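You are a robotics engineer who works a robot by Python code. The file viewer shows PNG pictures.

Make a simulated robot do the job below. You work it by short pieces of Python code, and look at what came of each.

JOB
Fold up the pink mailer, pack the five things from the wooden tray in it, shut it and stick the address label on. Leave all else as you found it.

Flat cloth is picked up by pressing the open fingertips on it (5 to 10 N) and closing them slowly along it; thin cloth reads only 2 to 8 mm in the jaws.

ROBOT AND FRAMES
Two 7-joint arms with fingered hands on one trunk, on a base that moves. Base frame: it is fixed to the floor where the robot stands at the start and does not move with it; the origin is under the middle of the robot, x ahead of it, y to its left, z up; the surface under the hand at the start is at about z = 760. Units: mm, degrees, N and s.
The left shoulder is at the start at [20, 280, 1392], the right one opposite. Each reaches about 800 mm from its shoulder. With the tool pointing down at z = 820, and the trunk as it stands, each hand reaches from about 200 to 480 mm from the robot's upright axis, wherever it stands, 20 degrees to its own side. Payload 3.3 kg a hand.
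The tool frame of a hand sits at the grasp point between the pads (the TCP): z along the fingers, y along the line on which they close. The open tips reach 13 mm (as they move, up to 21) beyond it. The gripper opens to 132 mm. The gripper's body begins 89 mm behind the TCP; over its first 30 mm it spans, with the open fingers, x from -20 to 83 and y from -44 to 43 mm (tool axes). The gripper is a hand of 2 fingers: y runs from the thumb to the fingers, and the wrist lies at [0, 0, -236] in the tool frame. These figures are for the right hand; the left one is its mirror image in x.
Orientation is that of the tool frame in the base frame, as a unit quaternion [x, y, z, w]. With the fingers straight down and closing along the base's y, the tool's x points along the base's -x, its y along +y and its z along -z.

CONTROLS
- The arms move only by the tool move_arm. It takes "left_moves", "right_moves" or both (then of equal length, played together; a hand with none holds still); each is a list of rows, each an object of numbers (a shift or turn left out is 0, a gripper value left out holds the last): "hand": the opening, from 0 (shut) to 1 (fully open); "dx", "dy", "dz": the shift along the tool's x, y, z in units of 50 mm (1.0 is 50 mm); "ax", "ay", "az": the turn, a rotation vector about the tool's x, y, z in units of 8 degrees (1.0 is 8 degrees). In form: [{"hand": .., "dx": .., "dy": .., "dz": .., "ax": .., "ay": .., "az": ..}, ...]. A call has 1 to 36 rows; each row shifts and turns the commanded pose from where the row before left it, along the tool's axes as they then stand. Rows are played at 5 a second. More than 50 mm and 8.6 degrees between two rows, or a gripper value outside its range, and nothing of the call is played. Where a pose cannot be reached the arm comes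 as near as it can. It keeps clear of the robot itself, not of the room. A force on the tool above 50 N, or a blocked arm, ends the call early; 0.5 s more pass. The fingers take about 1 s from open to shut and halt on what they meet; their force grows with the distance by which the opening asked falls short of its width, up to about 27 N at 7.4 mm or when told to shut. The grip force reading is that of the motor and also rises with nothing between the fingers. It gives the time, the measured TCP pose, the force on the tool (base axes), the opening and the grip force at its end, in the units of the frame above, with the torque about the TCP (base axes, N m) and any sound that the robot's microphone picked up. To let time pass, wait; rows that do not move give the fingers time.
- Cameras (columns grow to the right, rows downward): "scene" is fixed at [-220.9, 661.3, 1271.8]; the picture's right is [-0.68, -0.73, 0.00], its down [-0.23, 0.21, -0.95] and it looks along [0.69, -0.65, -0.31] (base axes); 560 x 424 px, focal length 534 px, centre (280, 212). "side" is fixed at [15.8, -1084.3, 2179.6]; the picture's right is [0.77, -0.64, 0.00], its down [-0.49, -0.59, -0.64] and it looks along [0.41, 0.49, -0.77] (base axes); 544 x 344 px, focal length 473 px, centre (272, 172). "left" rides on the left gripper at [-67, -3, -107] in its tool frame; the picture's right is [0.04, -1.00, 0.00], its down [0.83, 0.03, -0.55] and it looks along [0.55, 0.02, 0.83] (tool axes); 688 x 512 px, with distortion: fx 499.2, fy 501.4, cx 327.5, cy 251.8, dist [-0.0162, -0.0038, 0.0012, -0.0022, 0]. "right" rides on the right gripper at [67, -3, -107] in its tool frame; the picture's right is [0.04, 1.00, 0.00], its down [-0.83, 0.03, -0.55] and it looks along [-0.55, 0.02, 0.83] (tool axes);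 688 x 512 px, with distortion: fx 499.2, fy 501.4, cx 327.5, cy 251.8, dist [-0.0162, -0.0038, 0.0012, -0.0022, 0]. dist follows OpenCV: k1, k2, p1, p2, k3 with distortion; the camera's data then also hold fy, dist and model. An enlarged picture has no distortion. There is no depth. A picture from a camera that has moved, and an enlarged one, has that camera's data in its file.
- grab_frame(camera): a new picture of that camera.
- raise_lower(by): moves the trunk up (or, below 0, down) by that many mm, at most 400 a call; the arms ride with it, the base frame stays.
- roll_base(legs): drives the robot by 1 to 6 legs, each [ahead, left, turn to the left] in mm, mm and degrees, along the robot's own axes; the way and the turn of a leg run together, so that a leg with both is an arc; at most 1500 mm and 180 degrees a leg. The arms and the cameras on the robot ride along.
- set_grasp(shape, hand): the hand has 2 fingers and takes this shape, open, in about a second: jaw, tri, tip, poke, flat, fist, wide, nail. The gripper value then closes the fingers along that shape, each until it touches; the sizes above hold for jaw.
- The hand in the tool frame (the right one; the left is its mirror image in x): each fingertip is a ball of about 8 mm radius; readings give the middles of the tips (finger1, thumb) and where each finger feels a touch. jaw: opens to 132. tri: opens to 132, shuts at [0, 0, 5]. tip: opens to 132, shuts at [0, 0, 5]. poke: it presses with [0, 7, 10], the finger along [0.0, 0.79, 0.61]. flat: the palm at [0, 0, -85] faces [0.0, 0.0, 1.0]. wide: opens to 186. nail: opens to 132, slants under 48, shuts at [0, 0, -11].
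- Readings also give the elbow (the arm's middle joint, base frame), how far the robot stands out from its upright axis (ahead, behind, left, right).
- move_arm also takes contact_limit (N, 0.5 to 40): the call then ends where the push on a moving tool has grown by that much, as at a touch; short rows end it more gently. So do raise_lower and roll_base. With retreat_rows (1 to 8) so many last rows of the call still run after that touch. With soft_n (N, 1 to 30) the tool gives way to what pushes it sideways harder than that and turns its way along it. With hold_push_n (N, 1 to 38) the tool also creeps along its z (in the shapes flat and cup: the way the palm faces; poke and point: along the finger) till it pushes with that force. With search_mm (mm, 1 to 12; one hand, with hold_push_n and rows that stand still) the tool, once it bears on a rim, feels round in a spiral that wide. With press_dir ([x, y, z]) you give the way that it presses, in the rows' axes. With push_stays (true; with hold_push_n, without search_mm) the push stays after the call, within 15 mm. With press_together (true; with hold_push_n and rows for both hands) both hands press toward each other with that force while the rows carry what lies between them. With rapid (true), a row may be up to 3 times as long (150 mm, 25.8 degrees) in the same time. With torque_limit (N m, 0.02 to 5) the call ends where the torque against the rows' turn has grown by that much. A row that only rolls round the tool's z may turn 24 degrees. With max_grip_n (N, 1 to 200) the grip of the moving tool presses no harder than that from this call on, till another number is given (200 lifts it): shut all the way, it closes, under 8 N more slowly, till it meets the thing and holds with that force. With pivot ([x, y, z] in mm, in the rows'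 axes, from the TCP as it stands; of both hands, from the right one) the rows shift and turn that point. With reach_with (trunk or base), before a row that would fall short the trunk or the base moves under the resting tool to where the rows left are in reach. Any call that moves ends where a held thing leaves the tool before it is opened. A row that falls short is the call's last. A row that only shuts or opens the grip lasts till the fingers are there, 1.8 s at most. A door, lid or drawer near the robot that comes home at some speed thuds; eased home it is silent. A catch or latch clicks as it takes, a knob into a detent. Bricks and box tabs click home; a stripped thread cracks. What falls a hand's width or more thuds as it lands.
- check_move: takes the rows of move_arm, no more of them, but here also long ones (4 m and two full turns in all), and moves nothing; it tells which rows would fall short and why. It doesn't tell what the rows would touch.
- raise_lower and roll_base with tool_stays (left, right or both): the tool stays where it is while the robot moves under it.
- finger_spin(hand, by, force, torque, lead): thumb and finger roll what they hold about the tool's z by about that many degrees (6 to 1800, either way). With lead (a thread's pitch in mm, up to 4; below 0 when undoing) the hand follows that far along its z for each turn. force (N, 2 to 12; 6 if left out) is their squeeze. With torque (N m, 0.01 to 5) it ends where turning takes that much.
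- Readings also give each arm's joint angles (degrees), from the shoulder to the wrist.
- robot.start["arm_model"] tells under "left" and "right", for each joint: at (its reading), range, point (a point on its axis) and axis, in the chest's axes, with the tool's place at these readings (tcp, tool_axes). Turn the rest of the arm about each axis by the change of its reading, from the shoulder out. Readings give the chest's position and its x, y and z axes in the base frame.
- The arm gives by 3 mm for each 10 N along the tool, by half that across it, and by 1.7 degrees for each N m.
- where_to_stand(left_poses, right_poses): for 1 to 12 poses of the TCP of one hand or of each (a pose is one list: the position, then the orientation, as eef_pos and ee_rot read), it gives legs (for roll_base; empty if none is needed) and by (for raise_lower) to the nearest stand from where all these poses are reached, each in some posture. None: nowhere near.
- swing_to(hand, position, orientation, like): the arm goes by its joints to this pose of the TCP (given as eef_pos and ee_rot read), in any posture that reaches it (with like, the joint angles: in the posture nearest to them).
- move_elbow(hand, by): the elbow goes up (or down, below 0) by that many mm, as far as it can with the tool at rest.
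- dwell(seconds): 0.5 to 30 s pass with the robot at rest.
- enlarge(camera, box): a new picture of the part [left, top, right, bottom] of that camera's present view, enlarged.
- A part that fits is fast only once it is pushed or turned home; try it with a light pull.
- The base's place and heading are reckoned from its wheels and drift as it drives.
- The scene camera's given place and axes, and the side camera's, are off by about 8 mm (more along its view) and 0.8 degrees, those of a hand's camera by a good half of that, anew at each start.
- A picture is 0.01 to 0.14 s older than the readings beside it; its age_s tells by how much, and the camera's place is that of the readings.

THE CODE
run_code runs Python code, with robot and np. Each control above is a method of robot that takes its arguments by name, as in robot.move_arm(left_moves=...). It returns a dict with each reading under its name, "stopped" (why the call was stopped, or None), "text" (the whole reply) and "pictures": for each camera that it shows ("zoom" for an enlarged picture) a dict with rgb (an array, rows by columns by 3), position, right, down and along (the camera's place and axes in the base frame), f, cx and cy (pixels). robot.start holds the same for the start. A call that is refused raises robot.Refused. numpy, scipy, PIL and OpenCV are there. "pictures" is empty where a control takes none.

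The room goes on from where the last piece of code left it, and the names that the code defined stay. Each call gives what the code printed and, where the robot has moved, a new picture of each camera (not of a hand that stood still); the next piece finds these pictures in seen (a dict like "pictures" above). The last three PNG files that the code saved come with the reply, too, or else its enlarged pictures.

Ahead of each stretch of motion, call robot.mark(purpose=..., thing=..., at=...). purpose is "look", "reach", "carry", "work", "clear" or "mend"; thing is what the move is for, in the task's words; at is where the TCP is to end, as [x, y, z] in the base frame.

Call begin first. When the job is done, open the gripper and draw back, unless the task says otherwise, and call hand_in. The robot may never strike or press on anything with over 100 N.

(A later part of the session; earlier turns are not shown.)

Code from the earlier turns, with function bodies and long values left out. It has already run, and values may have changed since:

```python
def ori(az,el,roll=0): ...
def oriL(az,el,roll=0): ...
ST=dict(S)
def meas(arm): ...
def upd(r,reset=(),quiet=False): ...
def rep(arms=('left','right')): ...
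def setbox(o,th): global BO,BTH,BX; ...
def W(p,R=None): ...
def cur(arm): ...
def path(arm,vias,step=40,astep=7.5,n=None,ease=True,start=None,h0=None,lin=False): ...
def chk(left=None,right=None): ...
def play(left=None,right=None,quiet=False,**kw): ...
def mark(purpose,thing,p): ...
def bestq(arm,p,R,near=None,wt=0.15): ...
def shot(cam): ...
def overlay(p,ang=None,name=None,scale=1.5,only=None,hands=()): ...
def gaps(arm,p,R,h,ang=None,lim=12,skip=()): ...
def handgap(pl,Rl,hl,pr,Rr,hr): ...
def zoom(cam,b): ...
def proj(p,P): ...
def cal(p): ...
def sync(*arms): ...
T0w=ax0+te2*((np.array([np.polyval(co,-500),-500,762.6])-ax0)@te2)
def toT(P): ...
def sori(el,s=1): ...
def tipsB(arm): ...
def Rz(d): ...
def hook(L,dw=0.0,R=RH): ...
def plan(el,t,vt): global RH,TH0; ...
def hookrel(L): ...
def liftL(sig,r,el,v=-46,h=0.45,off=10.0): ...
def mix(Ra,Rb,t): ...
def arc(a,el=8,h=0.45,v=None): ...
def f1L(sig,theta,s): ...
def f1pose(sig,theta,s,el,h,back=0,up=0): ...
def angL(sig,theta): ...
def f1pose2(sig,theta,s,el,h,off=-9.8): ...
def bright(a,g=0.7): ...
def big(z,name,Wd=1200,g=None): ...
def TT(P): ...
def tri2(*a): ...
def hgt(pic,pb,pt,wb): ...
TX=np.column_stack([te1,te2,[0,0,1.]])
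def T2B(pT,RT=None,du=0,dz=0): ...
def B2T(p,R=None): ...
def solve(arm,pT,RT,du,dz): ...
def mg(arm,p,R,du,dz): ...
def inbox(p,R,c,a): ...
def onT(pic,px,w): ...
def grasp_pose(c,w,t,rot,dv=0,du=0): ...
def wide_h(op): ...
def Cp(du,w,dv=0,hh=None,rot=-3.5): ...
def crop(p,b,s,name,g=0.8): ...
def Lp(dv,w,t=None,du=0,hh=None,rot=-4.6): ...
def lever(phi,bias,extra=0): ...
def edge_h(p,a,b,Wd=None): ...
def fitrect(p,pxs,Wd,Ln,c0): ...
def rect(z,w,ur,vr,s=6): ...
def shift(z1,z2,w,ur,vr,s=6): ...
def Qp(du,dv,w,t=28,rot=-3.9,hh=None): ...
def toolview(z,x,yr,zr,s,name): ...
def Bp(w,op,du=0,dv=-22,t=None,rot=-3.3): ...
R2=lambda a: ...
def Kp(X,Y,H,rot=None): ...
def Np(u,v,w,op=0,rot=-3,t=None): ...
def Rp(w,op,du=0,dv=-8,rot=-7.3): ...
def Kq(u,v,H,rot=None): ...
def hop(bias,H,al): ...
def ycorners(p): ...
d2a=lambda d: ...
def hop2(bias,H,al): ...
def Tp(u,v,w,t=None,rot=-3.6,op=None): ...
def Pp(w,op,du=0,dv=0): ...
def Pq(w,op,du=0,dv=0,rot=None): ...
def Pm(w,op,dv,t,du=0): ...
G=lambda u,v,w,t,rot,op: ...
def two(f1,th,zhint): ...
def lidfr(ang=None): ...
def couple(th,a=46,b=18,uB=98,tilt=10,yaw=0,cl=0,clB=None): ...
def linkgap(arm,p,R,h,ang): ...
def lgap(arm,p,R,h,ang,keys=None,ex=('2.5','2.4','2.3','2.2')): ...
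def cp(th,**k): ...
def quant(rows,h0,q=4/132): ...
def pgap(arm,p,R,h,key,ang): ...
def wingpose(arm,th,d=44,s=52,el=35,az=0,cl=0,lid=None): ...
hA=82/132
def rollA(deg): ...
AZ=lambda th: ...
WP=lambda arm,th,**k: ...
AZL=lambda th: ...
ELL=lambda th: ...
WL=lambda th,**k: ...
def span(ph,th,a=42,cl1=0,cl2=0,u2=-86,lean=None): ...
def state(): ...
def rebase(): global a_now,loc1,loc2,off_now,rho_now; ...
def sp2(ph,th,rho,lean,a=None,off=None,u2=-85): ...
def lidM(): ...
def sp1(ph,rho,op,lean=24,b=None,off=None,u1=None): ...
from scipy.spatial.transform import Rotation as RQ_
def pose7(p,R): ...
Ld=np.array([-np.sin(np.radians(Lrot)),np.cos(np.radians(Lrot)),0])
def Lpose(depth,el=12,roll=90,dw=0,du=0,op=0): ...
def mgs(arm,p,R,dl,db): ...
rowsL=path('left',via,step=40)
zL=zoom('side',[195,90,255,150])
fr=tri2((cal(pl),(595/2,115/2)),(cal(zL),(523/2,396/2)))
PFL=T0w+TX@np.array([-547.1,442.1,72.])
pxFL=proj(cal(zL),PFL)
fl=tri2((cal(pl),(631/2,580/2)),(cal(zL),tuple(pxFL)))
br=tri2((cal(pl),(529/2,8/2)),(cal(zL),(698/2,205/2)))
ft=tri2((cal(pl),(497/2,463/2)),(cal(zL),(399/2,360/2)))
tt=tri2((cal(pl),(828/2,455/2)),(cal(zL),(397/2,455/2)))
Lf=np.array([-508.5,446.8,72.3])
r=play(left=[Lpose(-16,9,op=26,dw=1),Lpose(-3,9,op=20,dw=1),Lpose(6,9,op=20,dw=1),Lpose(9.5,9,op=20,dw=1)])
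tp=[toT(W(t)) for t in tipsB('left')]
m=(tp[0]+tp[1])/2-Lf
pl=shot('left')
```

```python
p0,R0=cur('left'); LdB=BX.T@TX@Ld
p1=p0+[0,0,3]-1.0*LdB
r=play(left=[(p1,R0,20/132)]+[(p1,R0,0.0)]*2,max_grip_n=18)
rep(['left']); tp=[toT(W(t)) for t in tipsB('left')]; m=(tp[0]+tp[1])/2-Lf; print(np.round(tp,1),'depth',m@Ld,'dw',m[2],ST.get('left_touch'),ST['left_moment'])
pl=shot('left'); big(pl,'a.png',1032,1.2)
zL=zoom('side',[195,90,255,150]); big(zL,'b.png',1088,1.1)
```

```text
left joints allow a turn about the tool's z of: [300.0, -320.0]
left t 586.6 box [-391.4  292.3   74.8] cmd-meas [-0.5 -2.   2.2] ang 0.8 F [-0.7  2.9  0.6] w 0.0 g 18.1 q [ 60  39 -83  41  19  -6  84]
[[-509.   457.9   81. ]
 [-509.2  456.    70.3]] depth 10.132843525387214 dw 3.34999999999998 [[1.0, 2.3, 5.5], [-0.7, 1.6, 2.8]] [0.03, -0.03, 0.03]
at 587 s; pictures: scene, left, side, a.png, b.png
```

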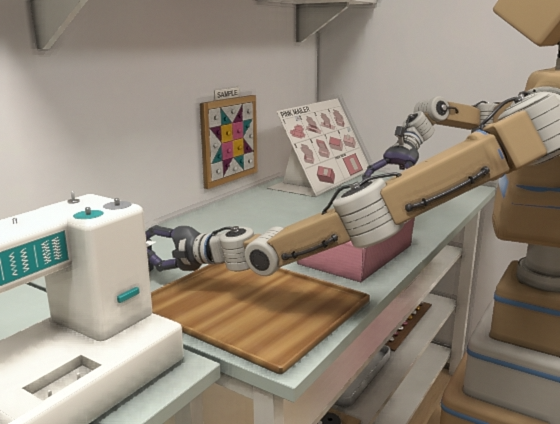

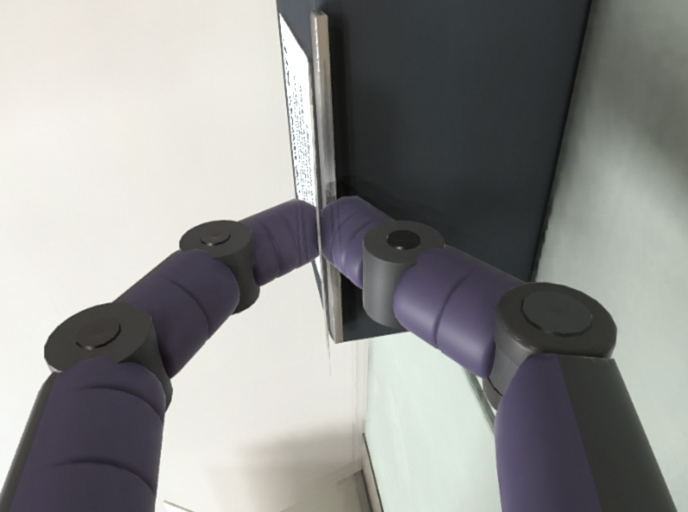

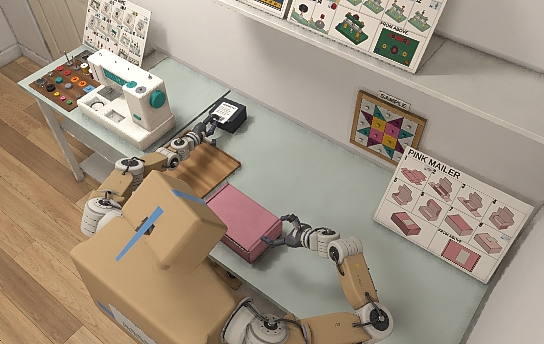

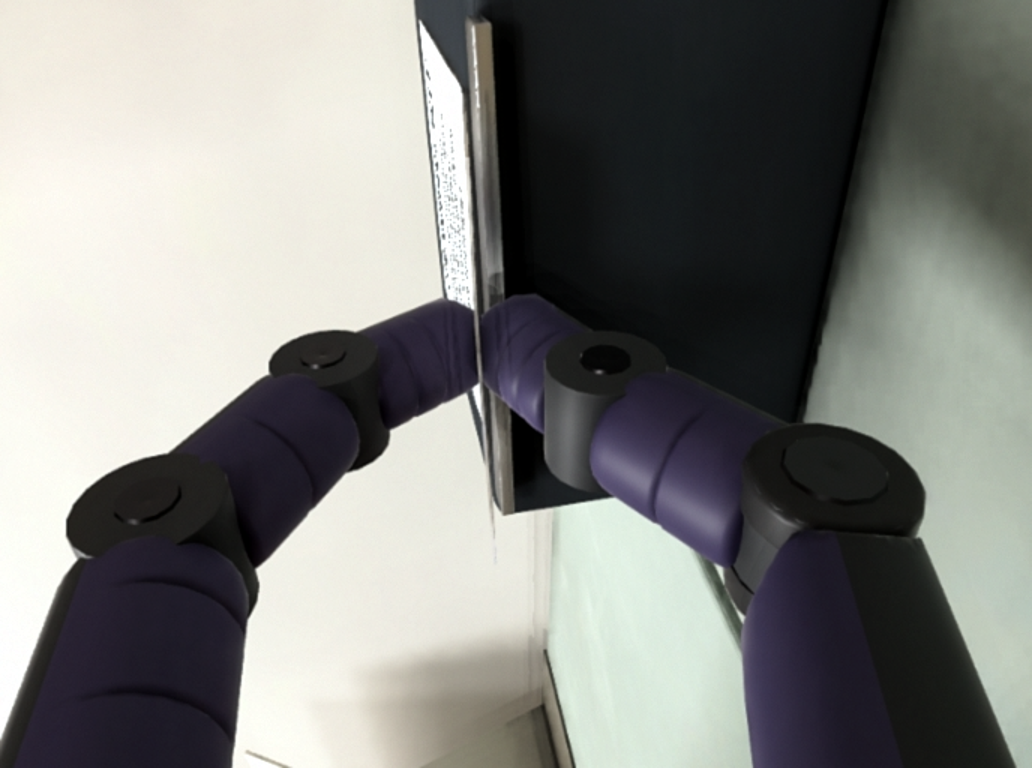

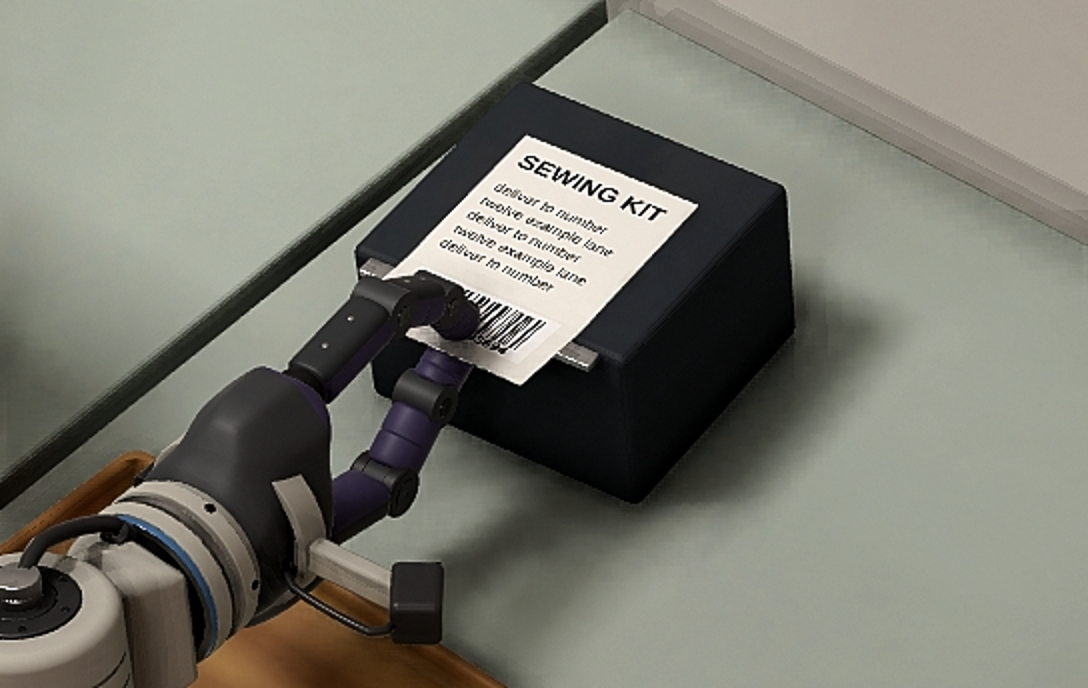

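```python
p0,R0=cur('left'); pPk=p0.copy()
def peel(h): return (pPk+[0,0,h]+0.36*h*LdB,R0,0.0)
mark('work','address label',peel(75)[0])
r=play(left=[peel(h) for h in (5,11,18,25,32)],contact_limit=8); print(r['stopped'],r.get('heard')); rep(['left']); print([TT(W(t)) for t in tipsB('left')])
pl=shot('left'); big(pl,'a.png',1032,1.2)
zL=zoom('side',[195,90,255,150]); big(zL,'b.png',1088,1.1)
```

```text
left joints allow a turn about the tool's z of: [300.0, -320.0]
None None
left t 588.3 box [-391.8  303.3  108.1] cmd-meas [-2.1 -1.6  0.9] ang 0.8 F [-0.8  0.5  0.1] w 0.0 g 17.7 q [ 64  41 -82  44  14  -8  83]
[array([-508.9,  468.9,  114.3]), array([-507.9,  466.3,  104.6])]
at 588 s; pictures: scene, left, side, a.png, b.png
```

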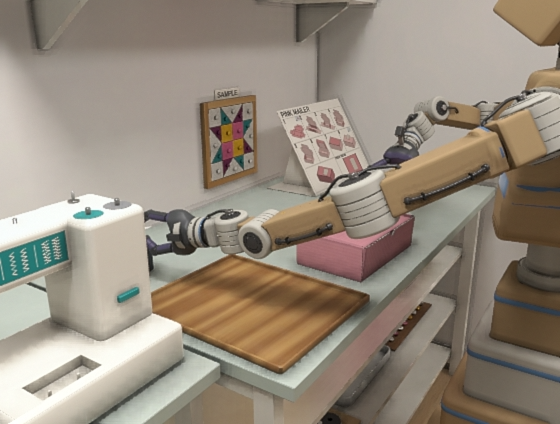

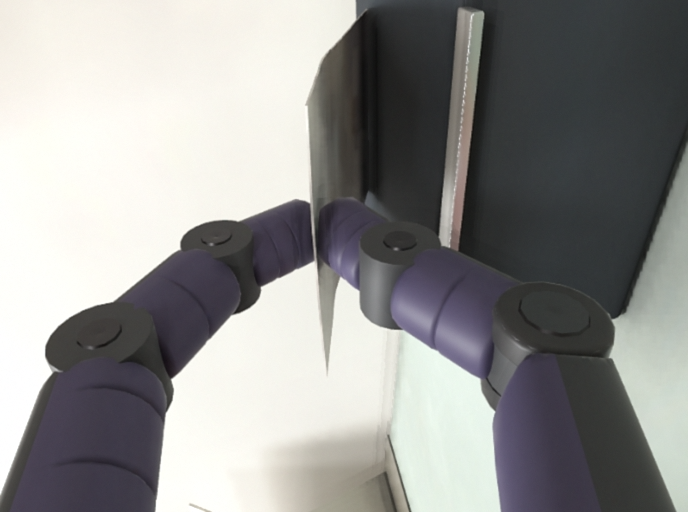

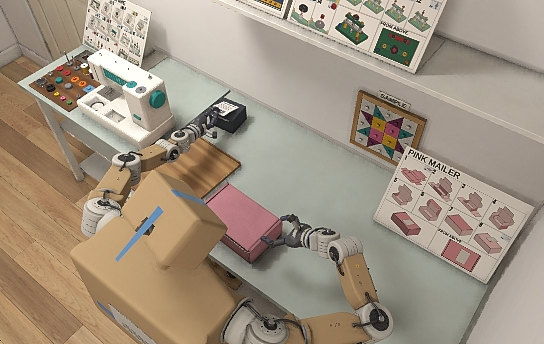

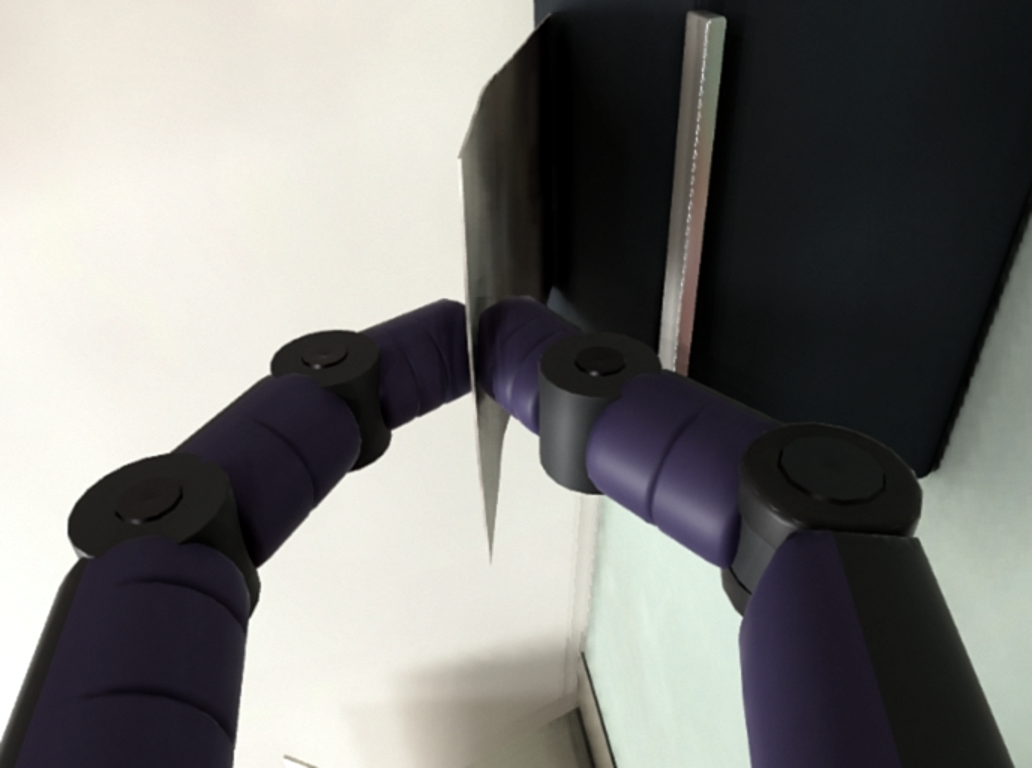

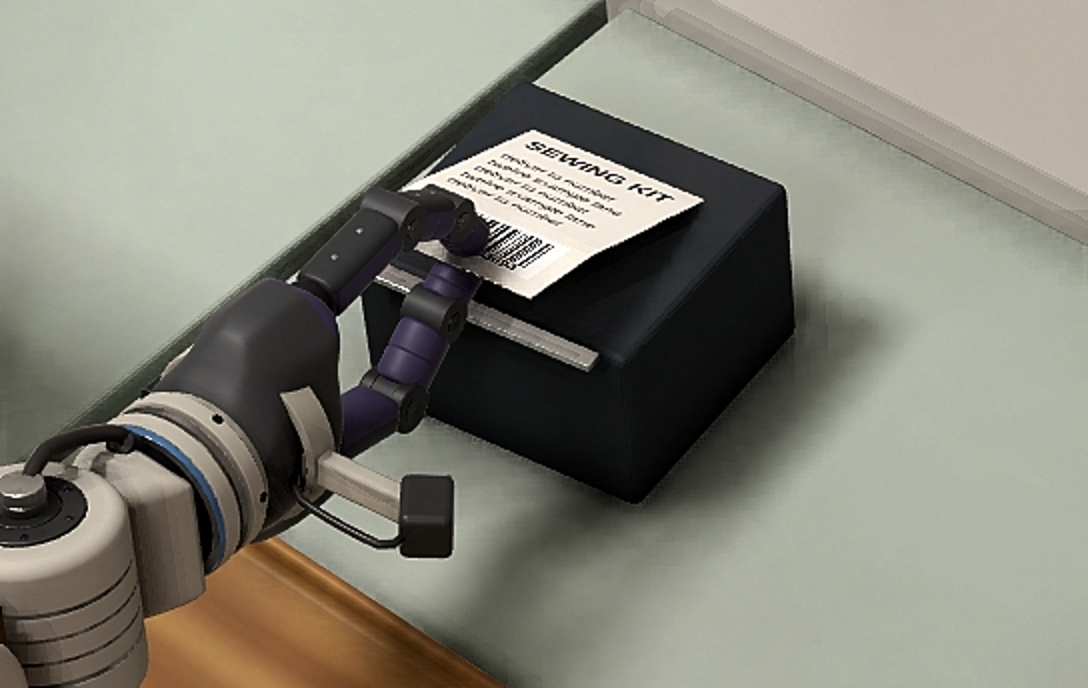

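```python
AX=np.array([0,-257.,0])
def inv_stand(p,R,db,dl,psi):
    pT,RT=B2T(p,R); Q=Rz(-psi); return T2B(AX+Q@(pT-AX-np.array([-dl,-db,0])),Q@RT)
def mgs(arm,p,R,db,dl,psi):
    q=bestq(arm,*inv_stand(p,R,db,dl,psi)); return '--' if q is None else '%2d'%q[1]
P_place=(np.array([20,-48,112.]),oriL(0,10,90)); P_back=(np.array([20,-85,118.]),oriL(0,10,90))
for psi in (0,12,20):
  for db in (60,100,140,180):
    print('psi',psi,'back',db,' | '.join('l%d: %s %s / %s %s %s'%(dl,mgs('left',*P_place,db,dl,psi),mgs('left',*P_back,db,dl,psi),mgs('right',np.array([20,48,92.]),ori(75,45,0),db,dl,psi),mgs('right',np.array([20,48,92.]),sori(45,1),db,dl,psi),mgs('right',np.array([0,-20,92.]),ori(75,45,0),db,dl,psi)) for dl in (0,60,120)))
```

```text
psi 0 back 60 l0: 18 -- / 22 20 17 | l60: -- -- / 20 32 12 | l120: -- -- / 20 42  8
psi 0 back 100 l0: 19 17 / 12 -- 20 | l60:  7 -- / 24 23 16 | l120: -- -- / 24 33 16
psi 0 back 140 l0: 22 20 / -- -- 12 | l60: 15  7 / 16 -- 23 | l120: --  8 / 28 -- 20
psi 0 back 180 l0: 27 23 / -- -- -- | l60: 24 16 / -- -- 22 | l120: -- 17 /  8 -- 25
psi 12 back 60 l0: 21 19 / 13 44 18 | l60: --  1 / 12 45 12 | l120: -- -- / 12 43  4
psi 12 back 100 l0: 24 22 / 20 38 16 | l60: -- -- / 16 44 12 | l120: -- -- / 16 42  6
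psi 12 back 140 l0: 25 23 / 24 29 17 | l60: -- -- / 23 41 13 | l120: -- -- / 22 43 12
psi 12 back 180 l0: 28 25 / 20 -- 23 | l60: -- -- / 28 21 20 | l120: -- -- / 27 29 19
psi 20 back 60 l0: 23 22 / 12 46 20 | l60: -- -- /  7 44 12 | l120: -- -- /  5 43  4
psi 20 back 100 l0: 23 23 / 12 47 16 | l60: -- -- / 12 45  9 | l120: -- -- / 12 44  3
psi 20 back 140 l0: 25 24 / 20 44 13 | l60: -- -- / 16 45  8 | l120: -- -- / 17 44  8
psi 20 back 180 l0: 23 25 / 24 36 16 | l60: -- -- / 23 41 14 | l120: -- -- / 23 41 12
at 588 s; pictures: none, as the robot has not moved
```

```python
p0,R0=cur('left')
def LT(u,v,w,az,el=9): return T2B(np.array([u,v,w],float),oriL(az,el,90))+(0.0,)
via=[(p0+[2,-4,26],R0,0.0),LT(-470,430,160,5),LT(-360,350,170,-2),LT(-250,290,172,-9)]
rows=path('left',via,step=30)
for r_ in rows[::2]: print(B2T(r_[0]).round(0),gaps('left',*r_,lim=40),handgap(*r_,*cur('right'),hA)[0])
chk(left=rows)
mark('carry','address label',[20,-48,112])
r=play(left=rows); print(r['stopped']); rep(['left'])
pl=shot('left'); big(pl,'a.png',1032,1.2)
zL=zoom('side',[195,110,285,200]); big(zL,'b.png',1088,1.1)
zS=zoom('scene',[220,150,360,260]); big(zS,'c.png',1120,1.1)
```

```text
[-510.  460.  127.] {} 443.8
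[-475.  434.  159.] {} 412.9
[-431.  401.  166.] {} 366.3
[-385.  366.  169.] {} 319.4
[-337.  336.  171.] {} 274.5
[-287.  308.  172.] {} 231.6
[-250.  290.  172.] {} 201.9
left_moves 13 every row is in reach
left fingertips at the last pose, as now bent (base frame): [[633.0, -136.0, 937.0], [630.0, -137.0, 926.0]]
left joints allow a turn about the tool's z of: [240.0, -130.0]
None
left t 591.6 box [-125.   142.2  169.4] cmd-meas [-1.4 -1.7  2.6] ang 0.8 F [-0.5 -0.2 -0.3] w 0.0 g 17.5 q [ 59  54 -89 121  39 -50  51]
at 592 s; pictures: scene, left, side, a.png, b.png, c.png
```

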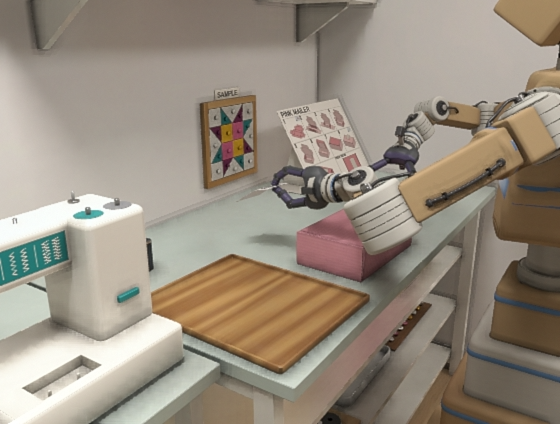

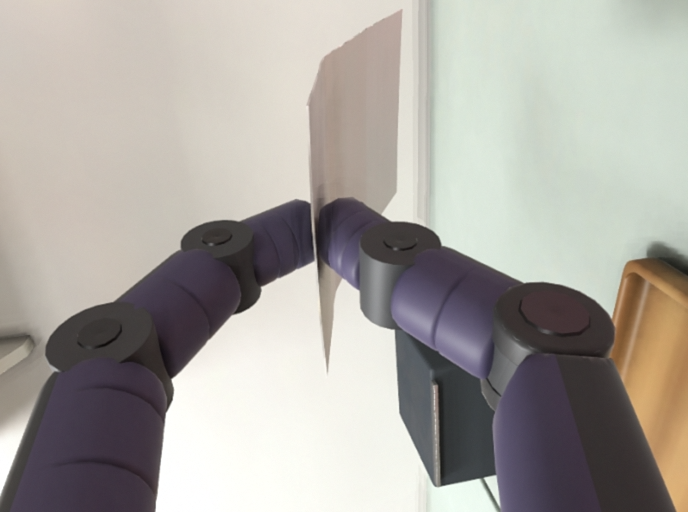

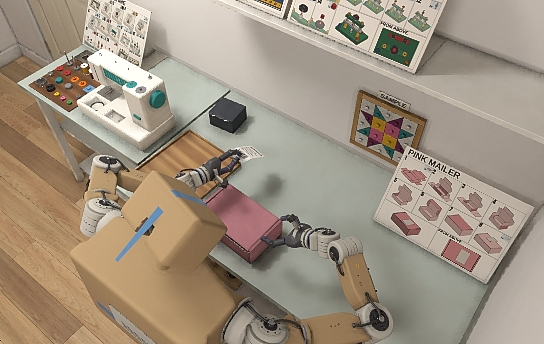

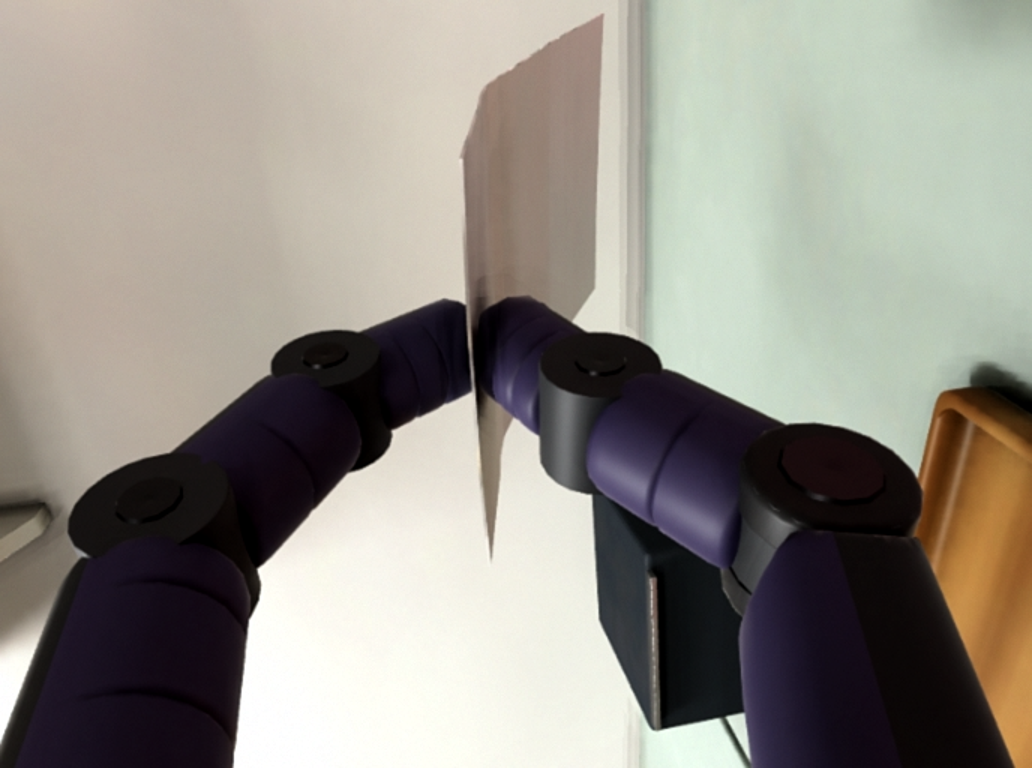

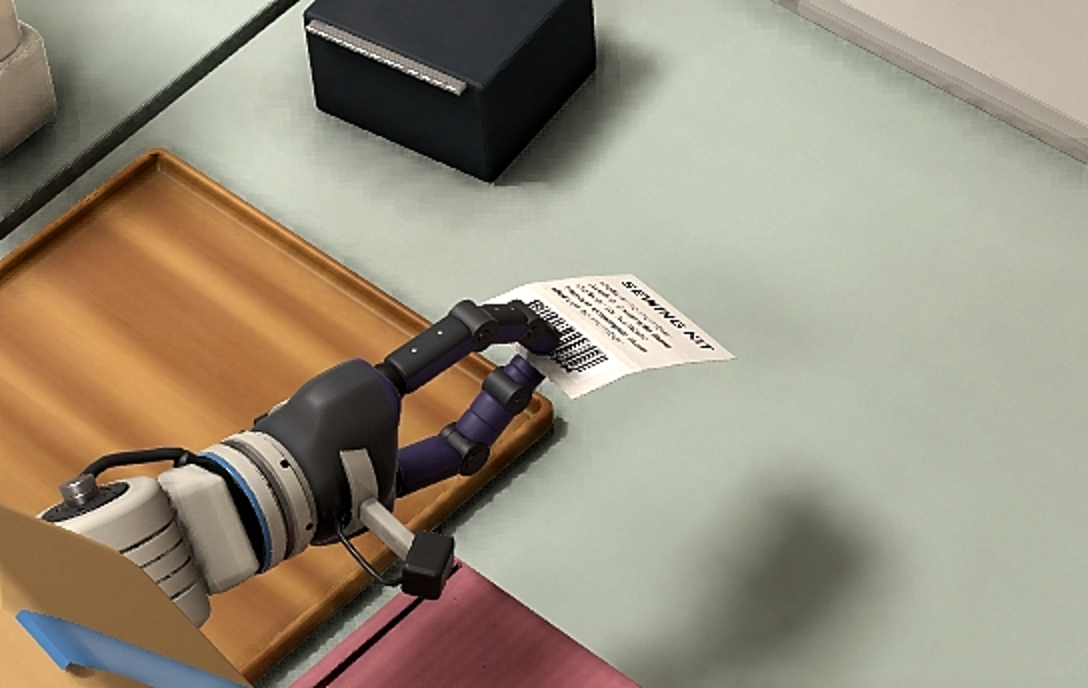

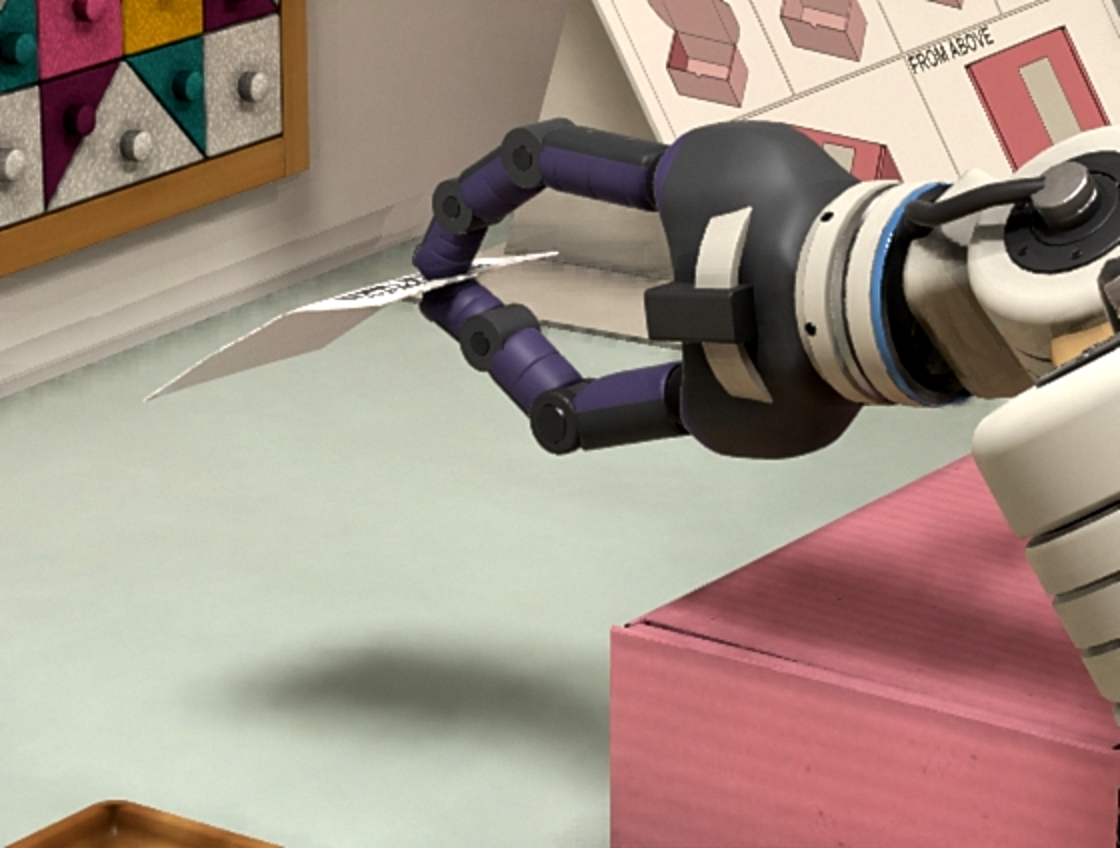

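```python
Pt,Rt=meas('left') if False else (np.array(ST['left_eef_pos']),RQ_.from_quat(ST['left_ee_rot']).as_matrix())
LC={}
for nm,obs in {'farR':[(pl,(603/1.5,14/1.5)),(zL,(735/2,358/2))],'farL':[(pl,(595/1.5,289/1.5)),(zL,(633/2,275/2)),(zS,(145/2,401/2))],'nearR':[(pl,(461/1.5,158/1.5)),(zL,(575/2,398/2)),(zS,(557/2,253/2))],'j1R':[(pl,(484/1.5,88/1.5)),(zL,(634/2,371/2))],'j1L':[(zL,(541/2,283/2)),(zS,(280/2,314/2))]}.items():
    o=tri2(*[(cal(a),b) for a,b in obs]); LC[nm]=Rt.T@(o[0]-Pt); print(nm,TT(o[0]),'tool',LC[nm].round(1),o[1])
print([ (Rt.T@(W(t)-Pt)).round(1) for t in tipsB('left')])
print(ST['stands out'],ST['robot x, y, heading'])
```

```text
farR [-198.9  381.3  121.5] tool [-35.7 -30.9 102.8] [0.5, 0.5]
farL [-272.2  392.   123.3] tool [ 38.4 -29.9 101.9] [1.7, 0.9, 1.1]
nearR [-213.4  281.3  172.3] tool [-36.3   2.3  -5.3] [1.8, 0.8, 1.5]
j1R [-208.8  318.6  161.6] tool [-35.2  -2.   33.5] [0.2, 0.2]
j1L [-279.   334.8  162.4] tool [36.6 -0.9 38.6] [0.0, 0.0]
[array([-0.,  7.,  4.]), array([-0.7, -3.1,  2.9])]
[572.0, 284.0, 558.0, 517.0] [152.1, -506.0, 14.5]
at 592 s; pictures: none, as the robot has not moved
```

```python
BO_true,BTH_true=BO.copy(),BTH
mark('carry','address label',[-240,0,170])
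r=robot.roll_base(legs=[[-120,0,12]]); upd(r); sync('left','right'); print(r['stopped'],r['robot x, y, heading']); rep(['left','right'])
print(cur('left')[1].round(2),cur('right')[1].round(2))
pr=shot('right'); overlay(cal(pr),name='a.png',scale=1.6)
pl=shot('left'); overlay(cal(pl),name='b.png',scale=1.6)
```

```text
None [36.9, -546.2, 26.7]
left t 593.2 box [-211.9  -44.4  170.4] cmd-meas [0. 0. 0.] ang 0.0 F [0.3 0.3 0. ] w 0.0 g 17.9 q [ 59  54 -89 121  39 -50  51]
right t 593.2 box [  86.1 -116.5  132.5] cmd-meas [0. 0. 0.] ang 0.0 F [ 0.5 -0.3 -0.6] w 81.3 g 0.1 q [ 66  39 -62 106 -51  10 153]
[[-1.   -0.01 -0.1 ]
 [-0.1   0.17  0.98]
 [ 0.01  0.99 -0.17]] [[-0.49 -0.21 -0.85]
 [-0.11  0.98 -0.18]
 [ 0.86  0.   -0.5 ]]
at 593 s; pictures: scene, right, left, side, a.png, b.png
```

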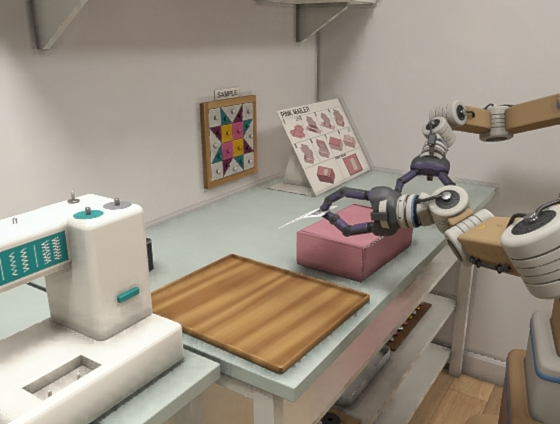

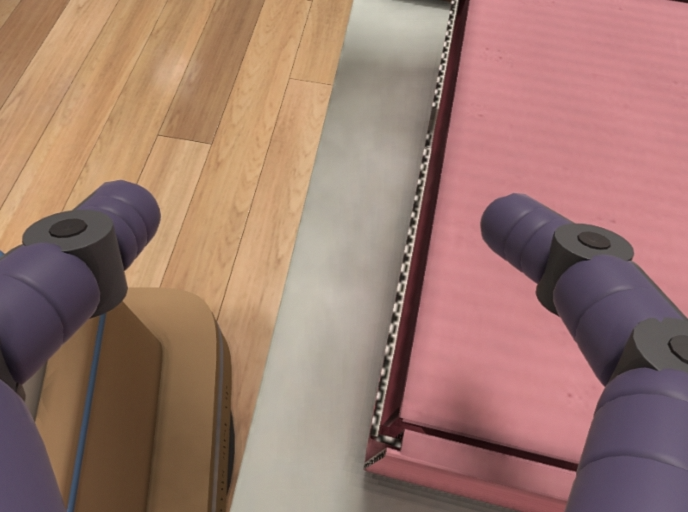

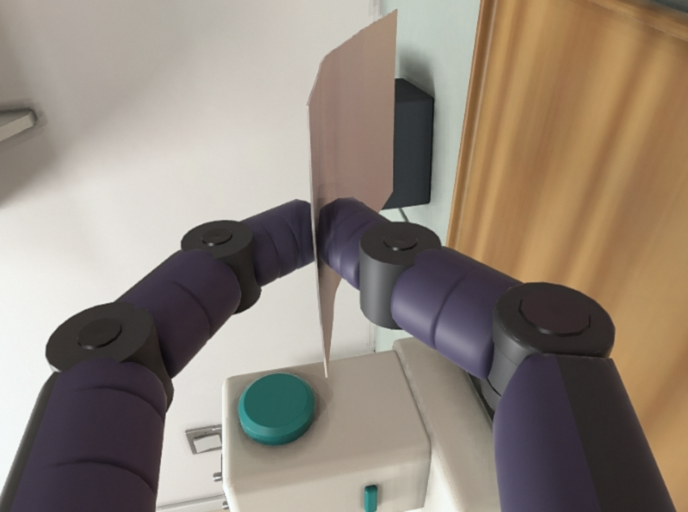

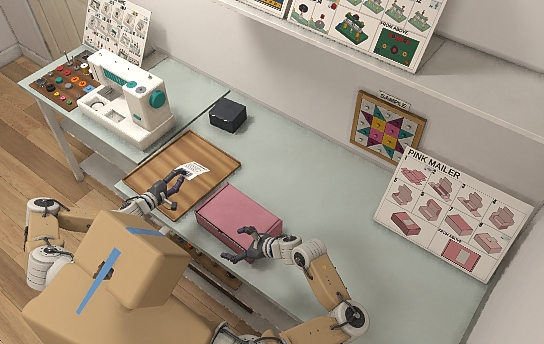

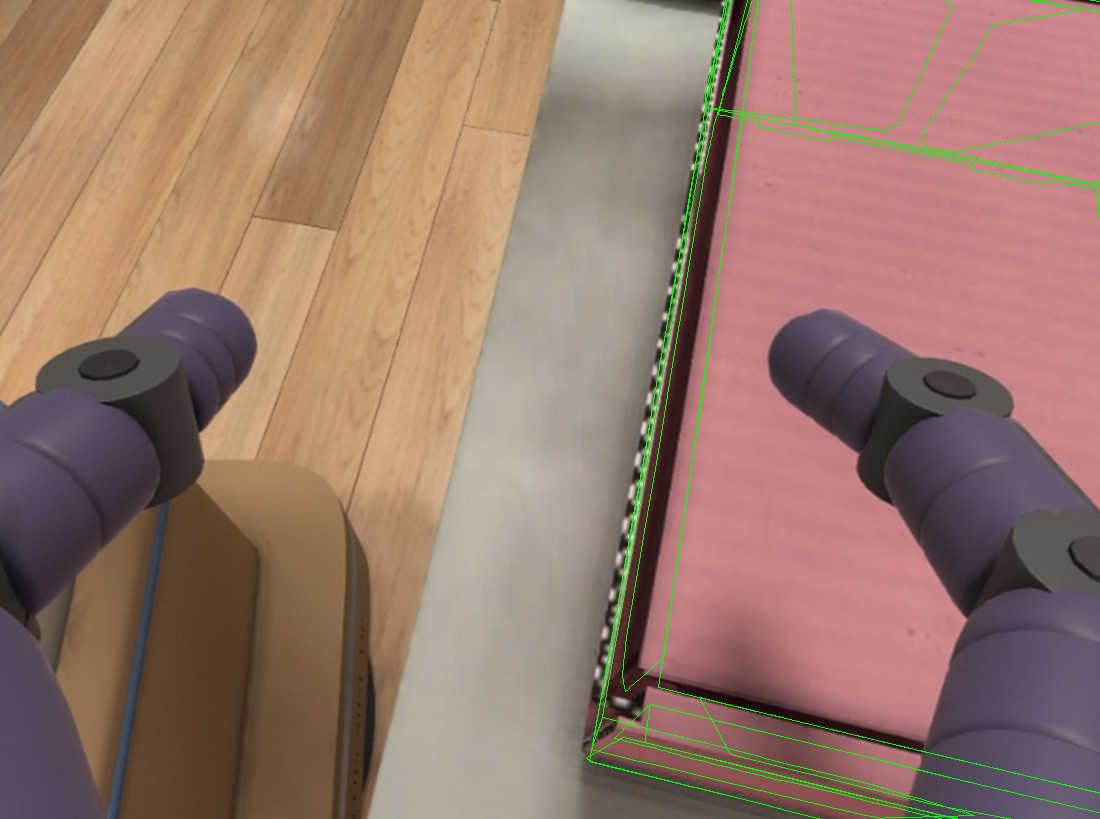

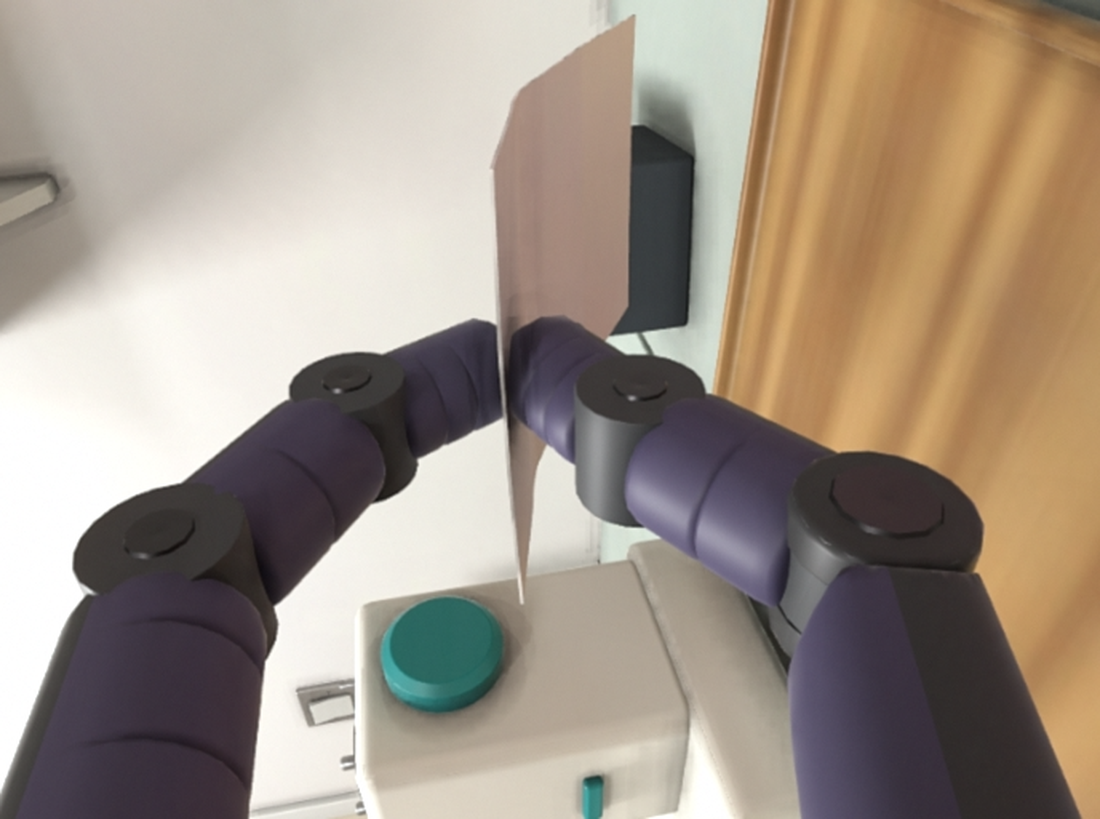

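```python
RP=ori(72,45,0)
pl0,Rl0=cur('left'); pr0,Rr0=cur('right')
def LP(v,w,el,u=17.5,az=0,h=0.0): return (np.array([u,v,w],float),oriL(az,el,90),h)
vL=[LP(-44,168,11,u=-120,az=3),LP(-42,158,14,u=-15),LP(-41,148,16)]
vR=[(np.array([108,-50,138.]),mix(Rr0,RP,0.4),0.3),(np.array([104,22,128.]),RP,0.02),(np.array([88,38,118.]),RP,0.02)]
n=11
rL=path('left',vL,n=n); rR=path('right',vR,n=n)
for a_,b_ in zip(rL,rR): print(a_[0].round(0),b_[0].round(0),round(b_[2]*132),handgap(*a_,*b_),gaps('left',*a_,lim=20),gaps('right',*b_,lim=20))
fin=[LP(-43,128,20),LP(-46,114,26),LP(-49,102,33)]
chk(left=rL+fin,right=rR+[(np.array([60,38,108.]),RP,0.02),(np.array([30,38,98.]),RP,0.02),(np.array([22,38,88.]),RP,0.02)])
print(gaps('left',*fin[-1],lim=20), handgap(*fin[-1],np.array([22,3,88.]),RP,0.0), bestq('left',*fin[-1][:2]))
```

```text
[-198.  -44.  170.] [  91. -104.  134.] 75 (194.8, 'cam', 't2.5') {} {}
[-175.  -44.  170.] [100. -84. 136.] 63 (179.6, 'cam', 't2.5') {} {}
[-152.  -44.  169.] [106. -66. 138.] 51 (166.7, 'cam', 't2.5') {} {}
[-129.  -44.  168.] [108. -49. 138.] 39 (155.1, 'cam', 't2.5') {} {}
[-106.  -44.  167.] [108. -34. 138.] 32 (145.3, 'cam', 't2.5') {} {}
[-83. -44. 166.] [108. -20. 136.] 25 (135.6, 'cam', 't1.4') {} {}
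[-60. -43. 164.] [107.  -7. 134.] 18 (123.3, 'cam', 't0.5') {} {}
[-37. -43. 161.] [106.   6. 132.] 11 (113.9, 'cam', 't0.5') {} {}
[-14. -42. 158.] [104.  19. 129.] 4 (106.7, 't2.5', 't2.1') {} {}
[  8. -41. 152.] [ 95.  32. 122.] 3 (82.0, 't2.5', 't1.4') {} {}
[ 18. -41. 148.] [ 88.  38. 118.] 3 (68.6, 'f2.5', 't1.2') {} {}
left_moves 14 every row is in reach
left fingertips at the last pose, as now bent (base frame): [[474.0, -311.0, 866.0], [468.0, -312.0, 858.0]]
right_moves 14 every row is in reach
right fingertips at the last pose, as now bent (base frame): [[601.0, -302.0, 847.0], [505.0, -291.0, 847.0]]
{'front': (0.9, 't1.3'), 'lid': (3.3, 't1.5'), 'tuck': (3.3, 't1.4')} (-4.3, 'f2.5', 't1.3') (array([ 53.,  11., -62., 110., -50., -83., 104.]), 32, array([-207., -346.,  175.]))
at 593 s; pictures: scene, side
```

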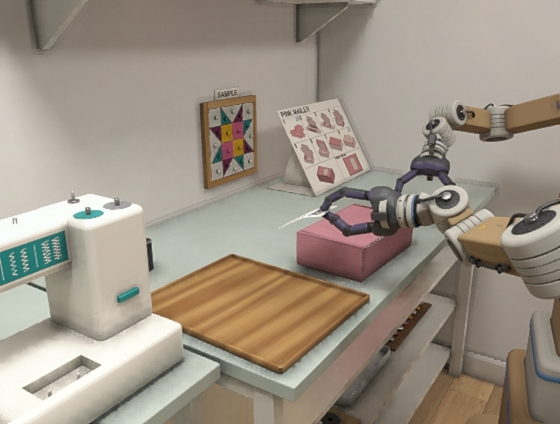

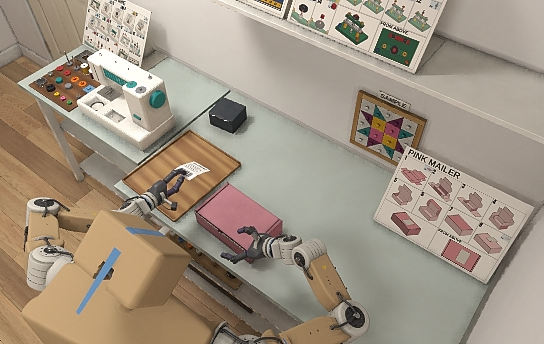

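```python
mark('carry','address label',fin[-1][0])
r=play(left=rL,right=rR); print(r['stopped']); rep(['left','right'])
pl=shot('left'); pr=shot('right')
zL=zoom('side',[190,170,300,270]); big(zL,'b.png',1088,1.1)
zS=zoom('scene',[280,170,420,280]); big(zS,'c.png',1120,1.1); big(pr,'a.png',1376,1.1)
```

```text
left joints allow a turn about the tool's z of: [170.0, -100.0]|right joints allow a turn about the tool's z of: [10.0, -360.0]
None
left t 596.5 box [ 17.6 -41.  144.1] cmd-meas [-0.1  0.   3.9] ang 0.3 F [ 0.6  0.2 -0.2] w 0.0 g 17.9 q [ 39   3 -79 111  77 -57 -14]
right t 596.5 box [ 89.3  37.7 118. ] cmd-meas [-1.3  0.3  0. ] ang 0.2 F [-0.3 -0.6 -0.2] w 2.9 g 0.0 q [ 77  28 -64  83 -61 -10 167]
at 597 s; pictures: scene, right, left, side, b.png, c.png, a.png
```

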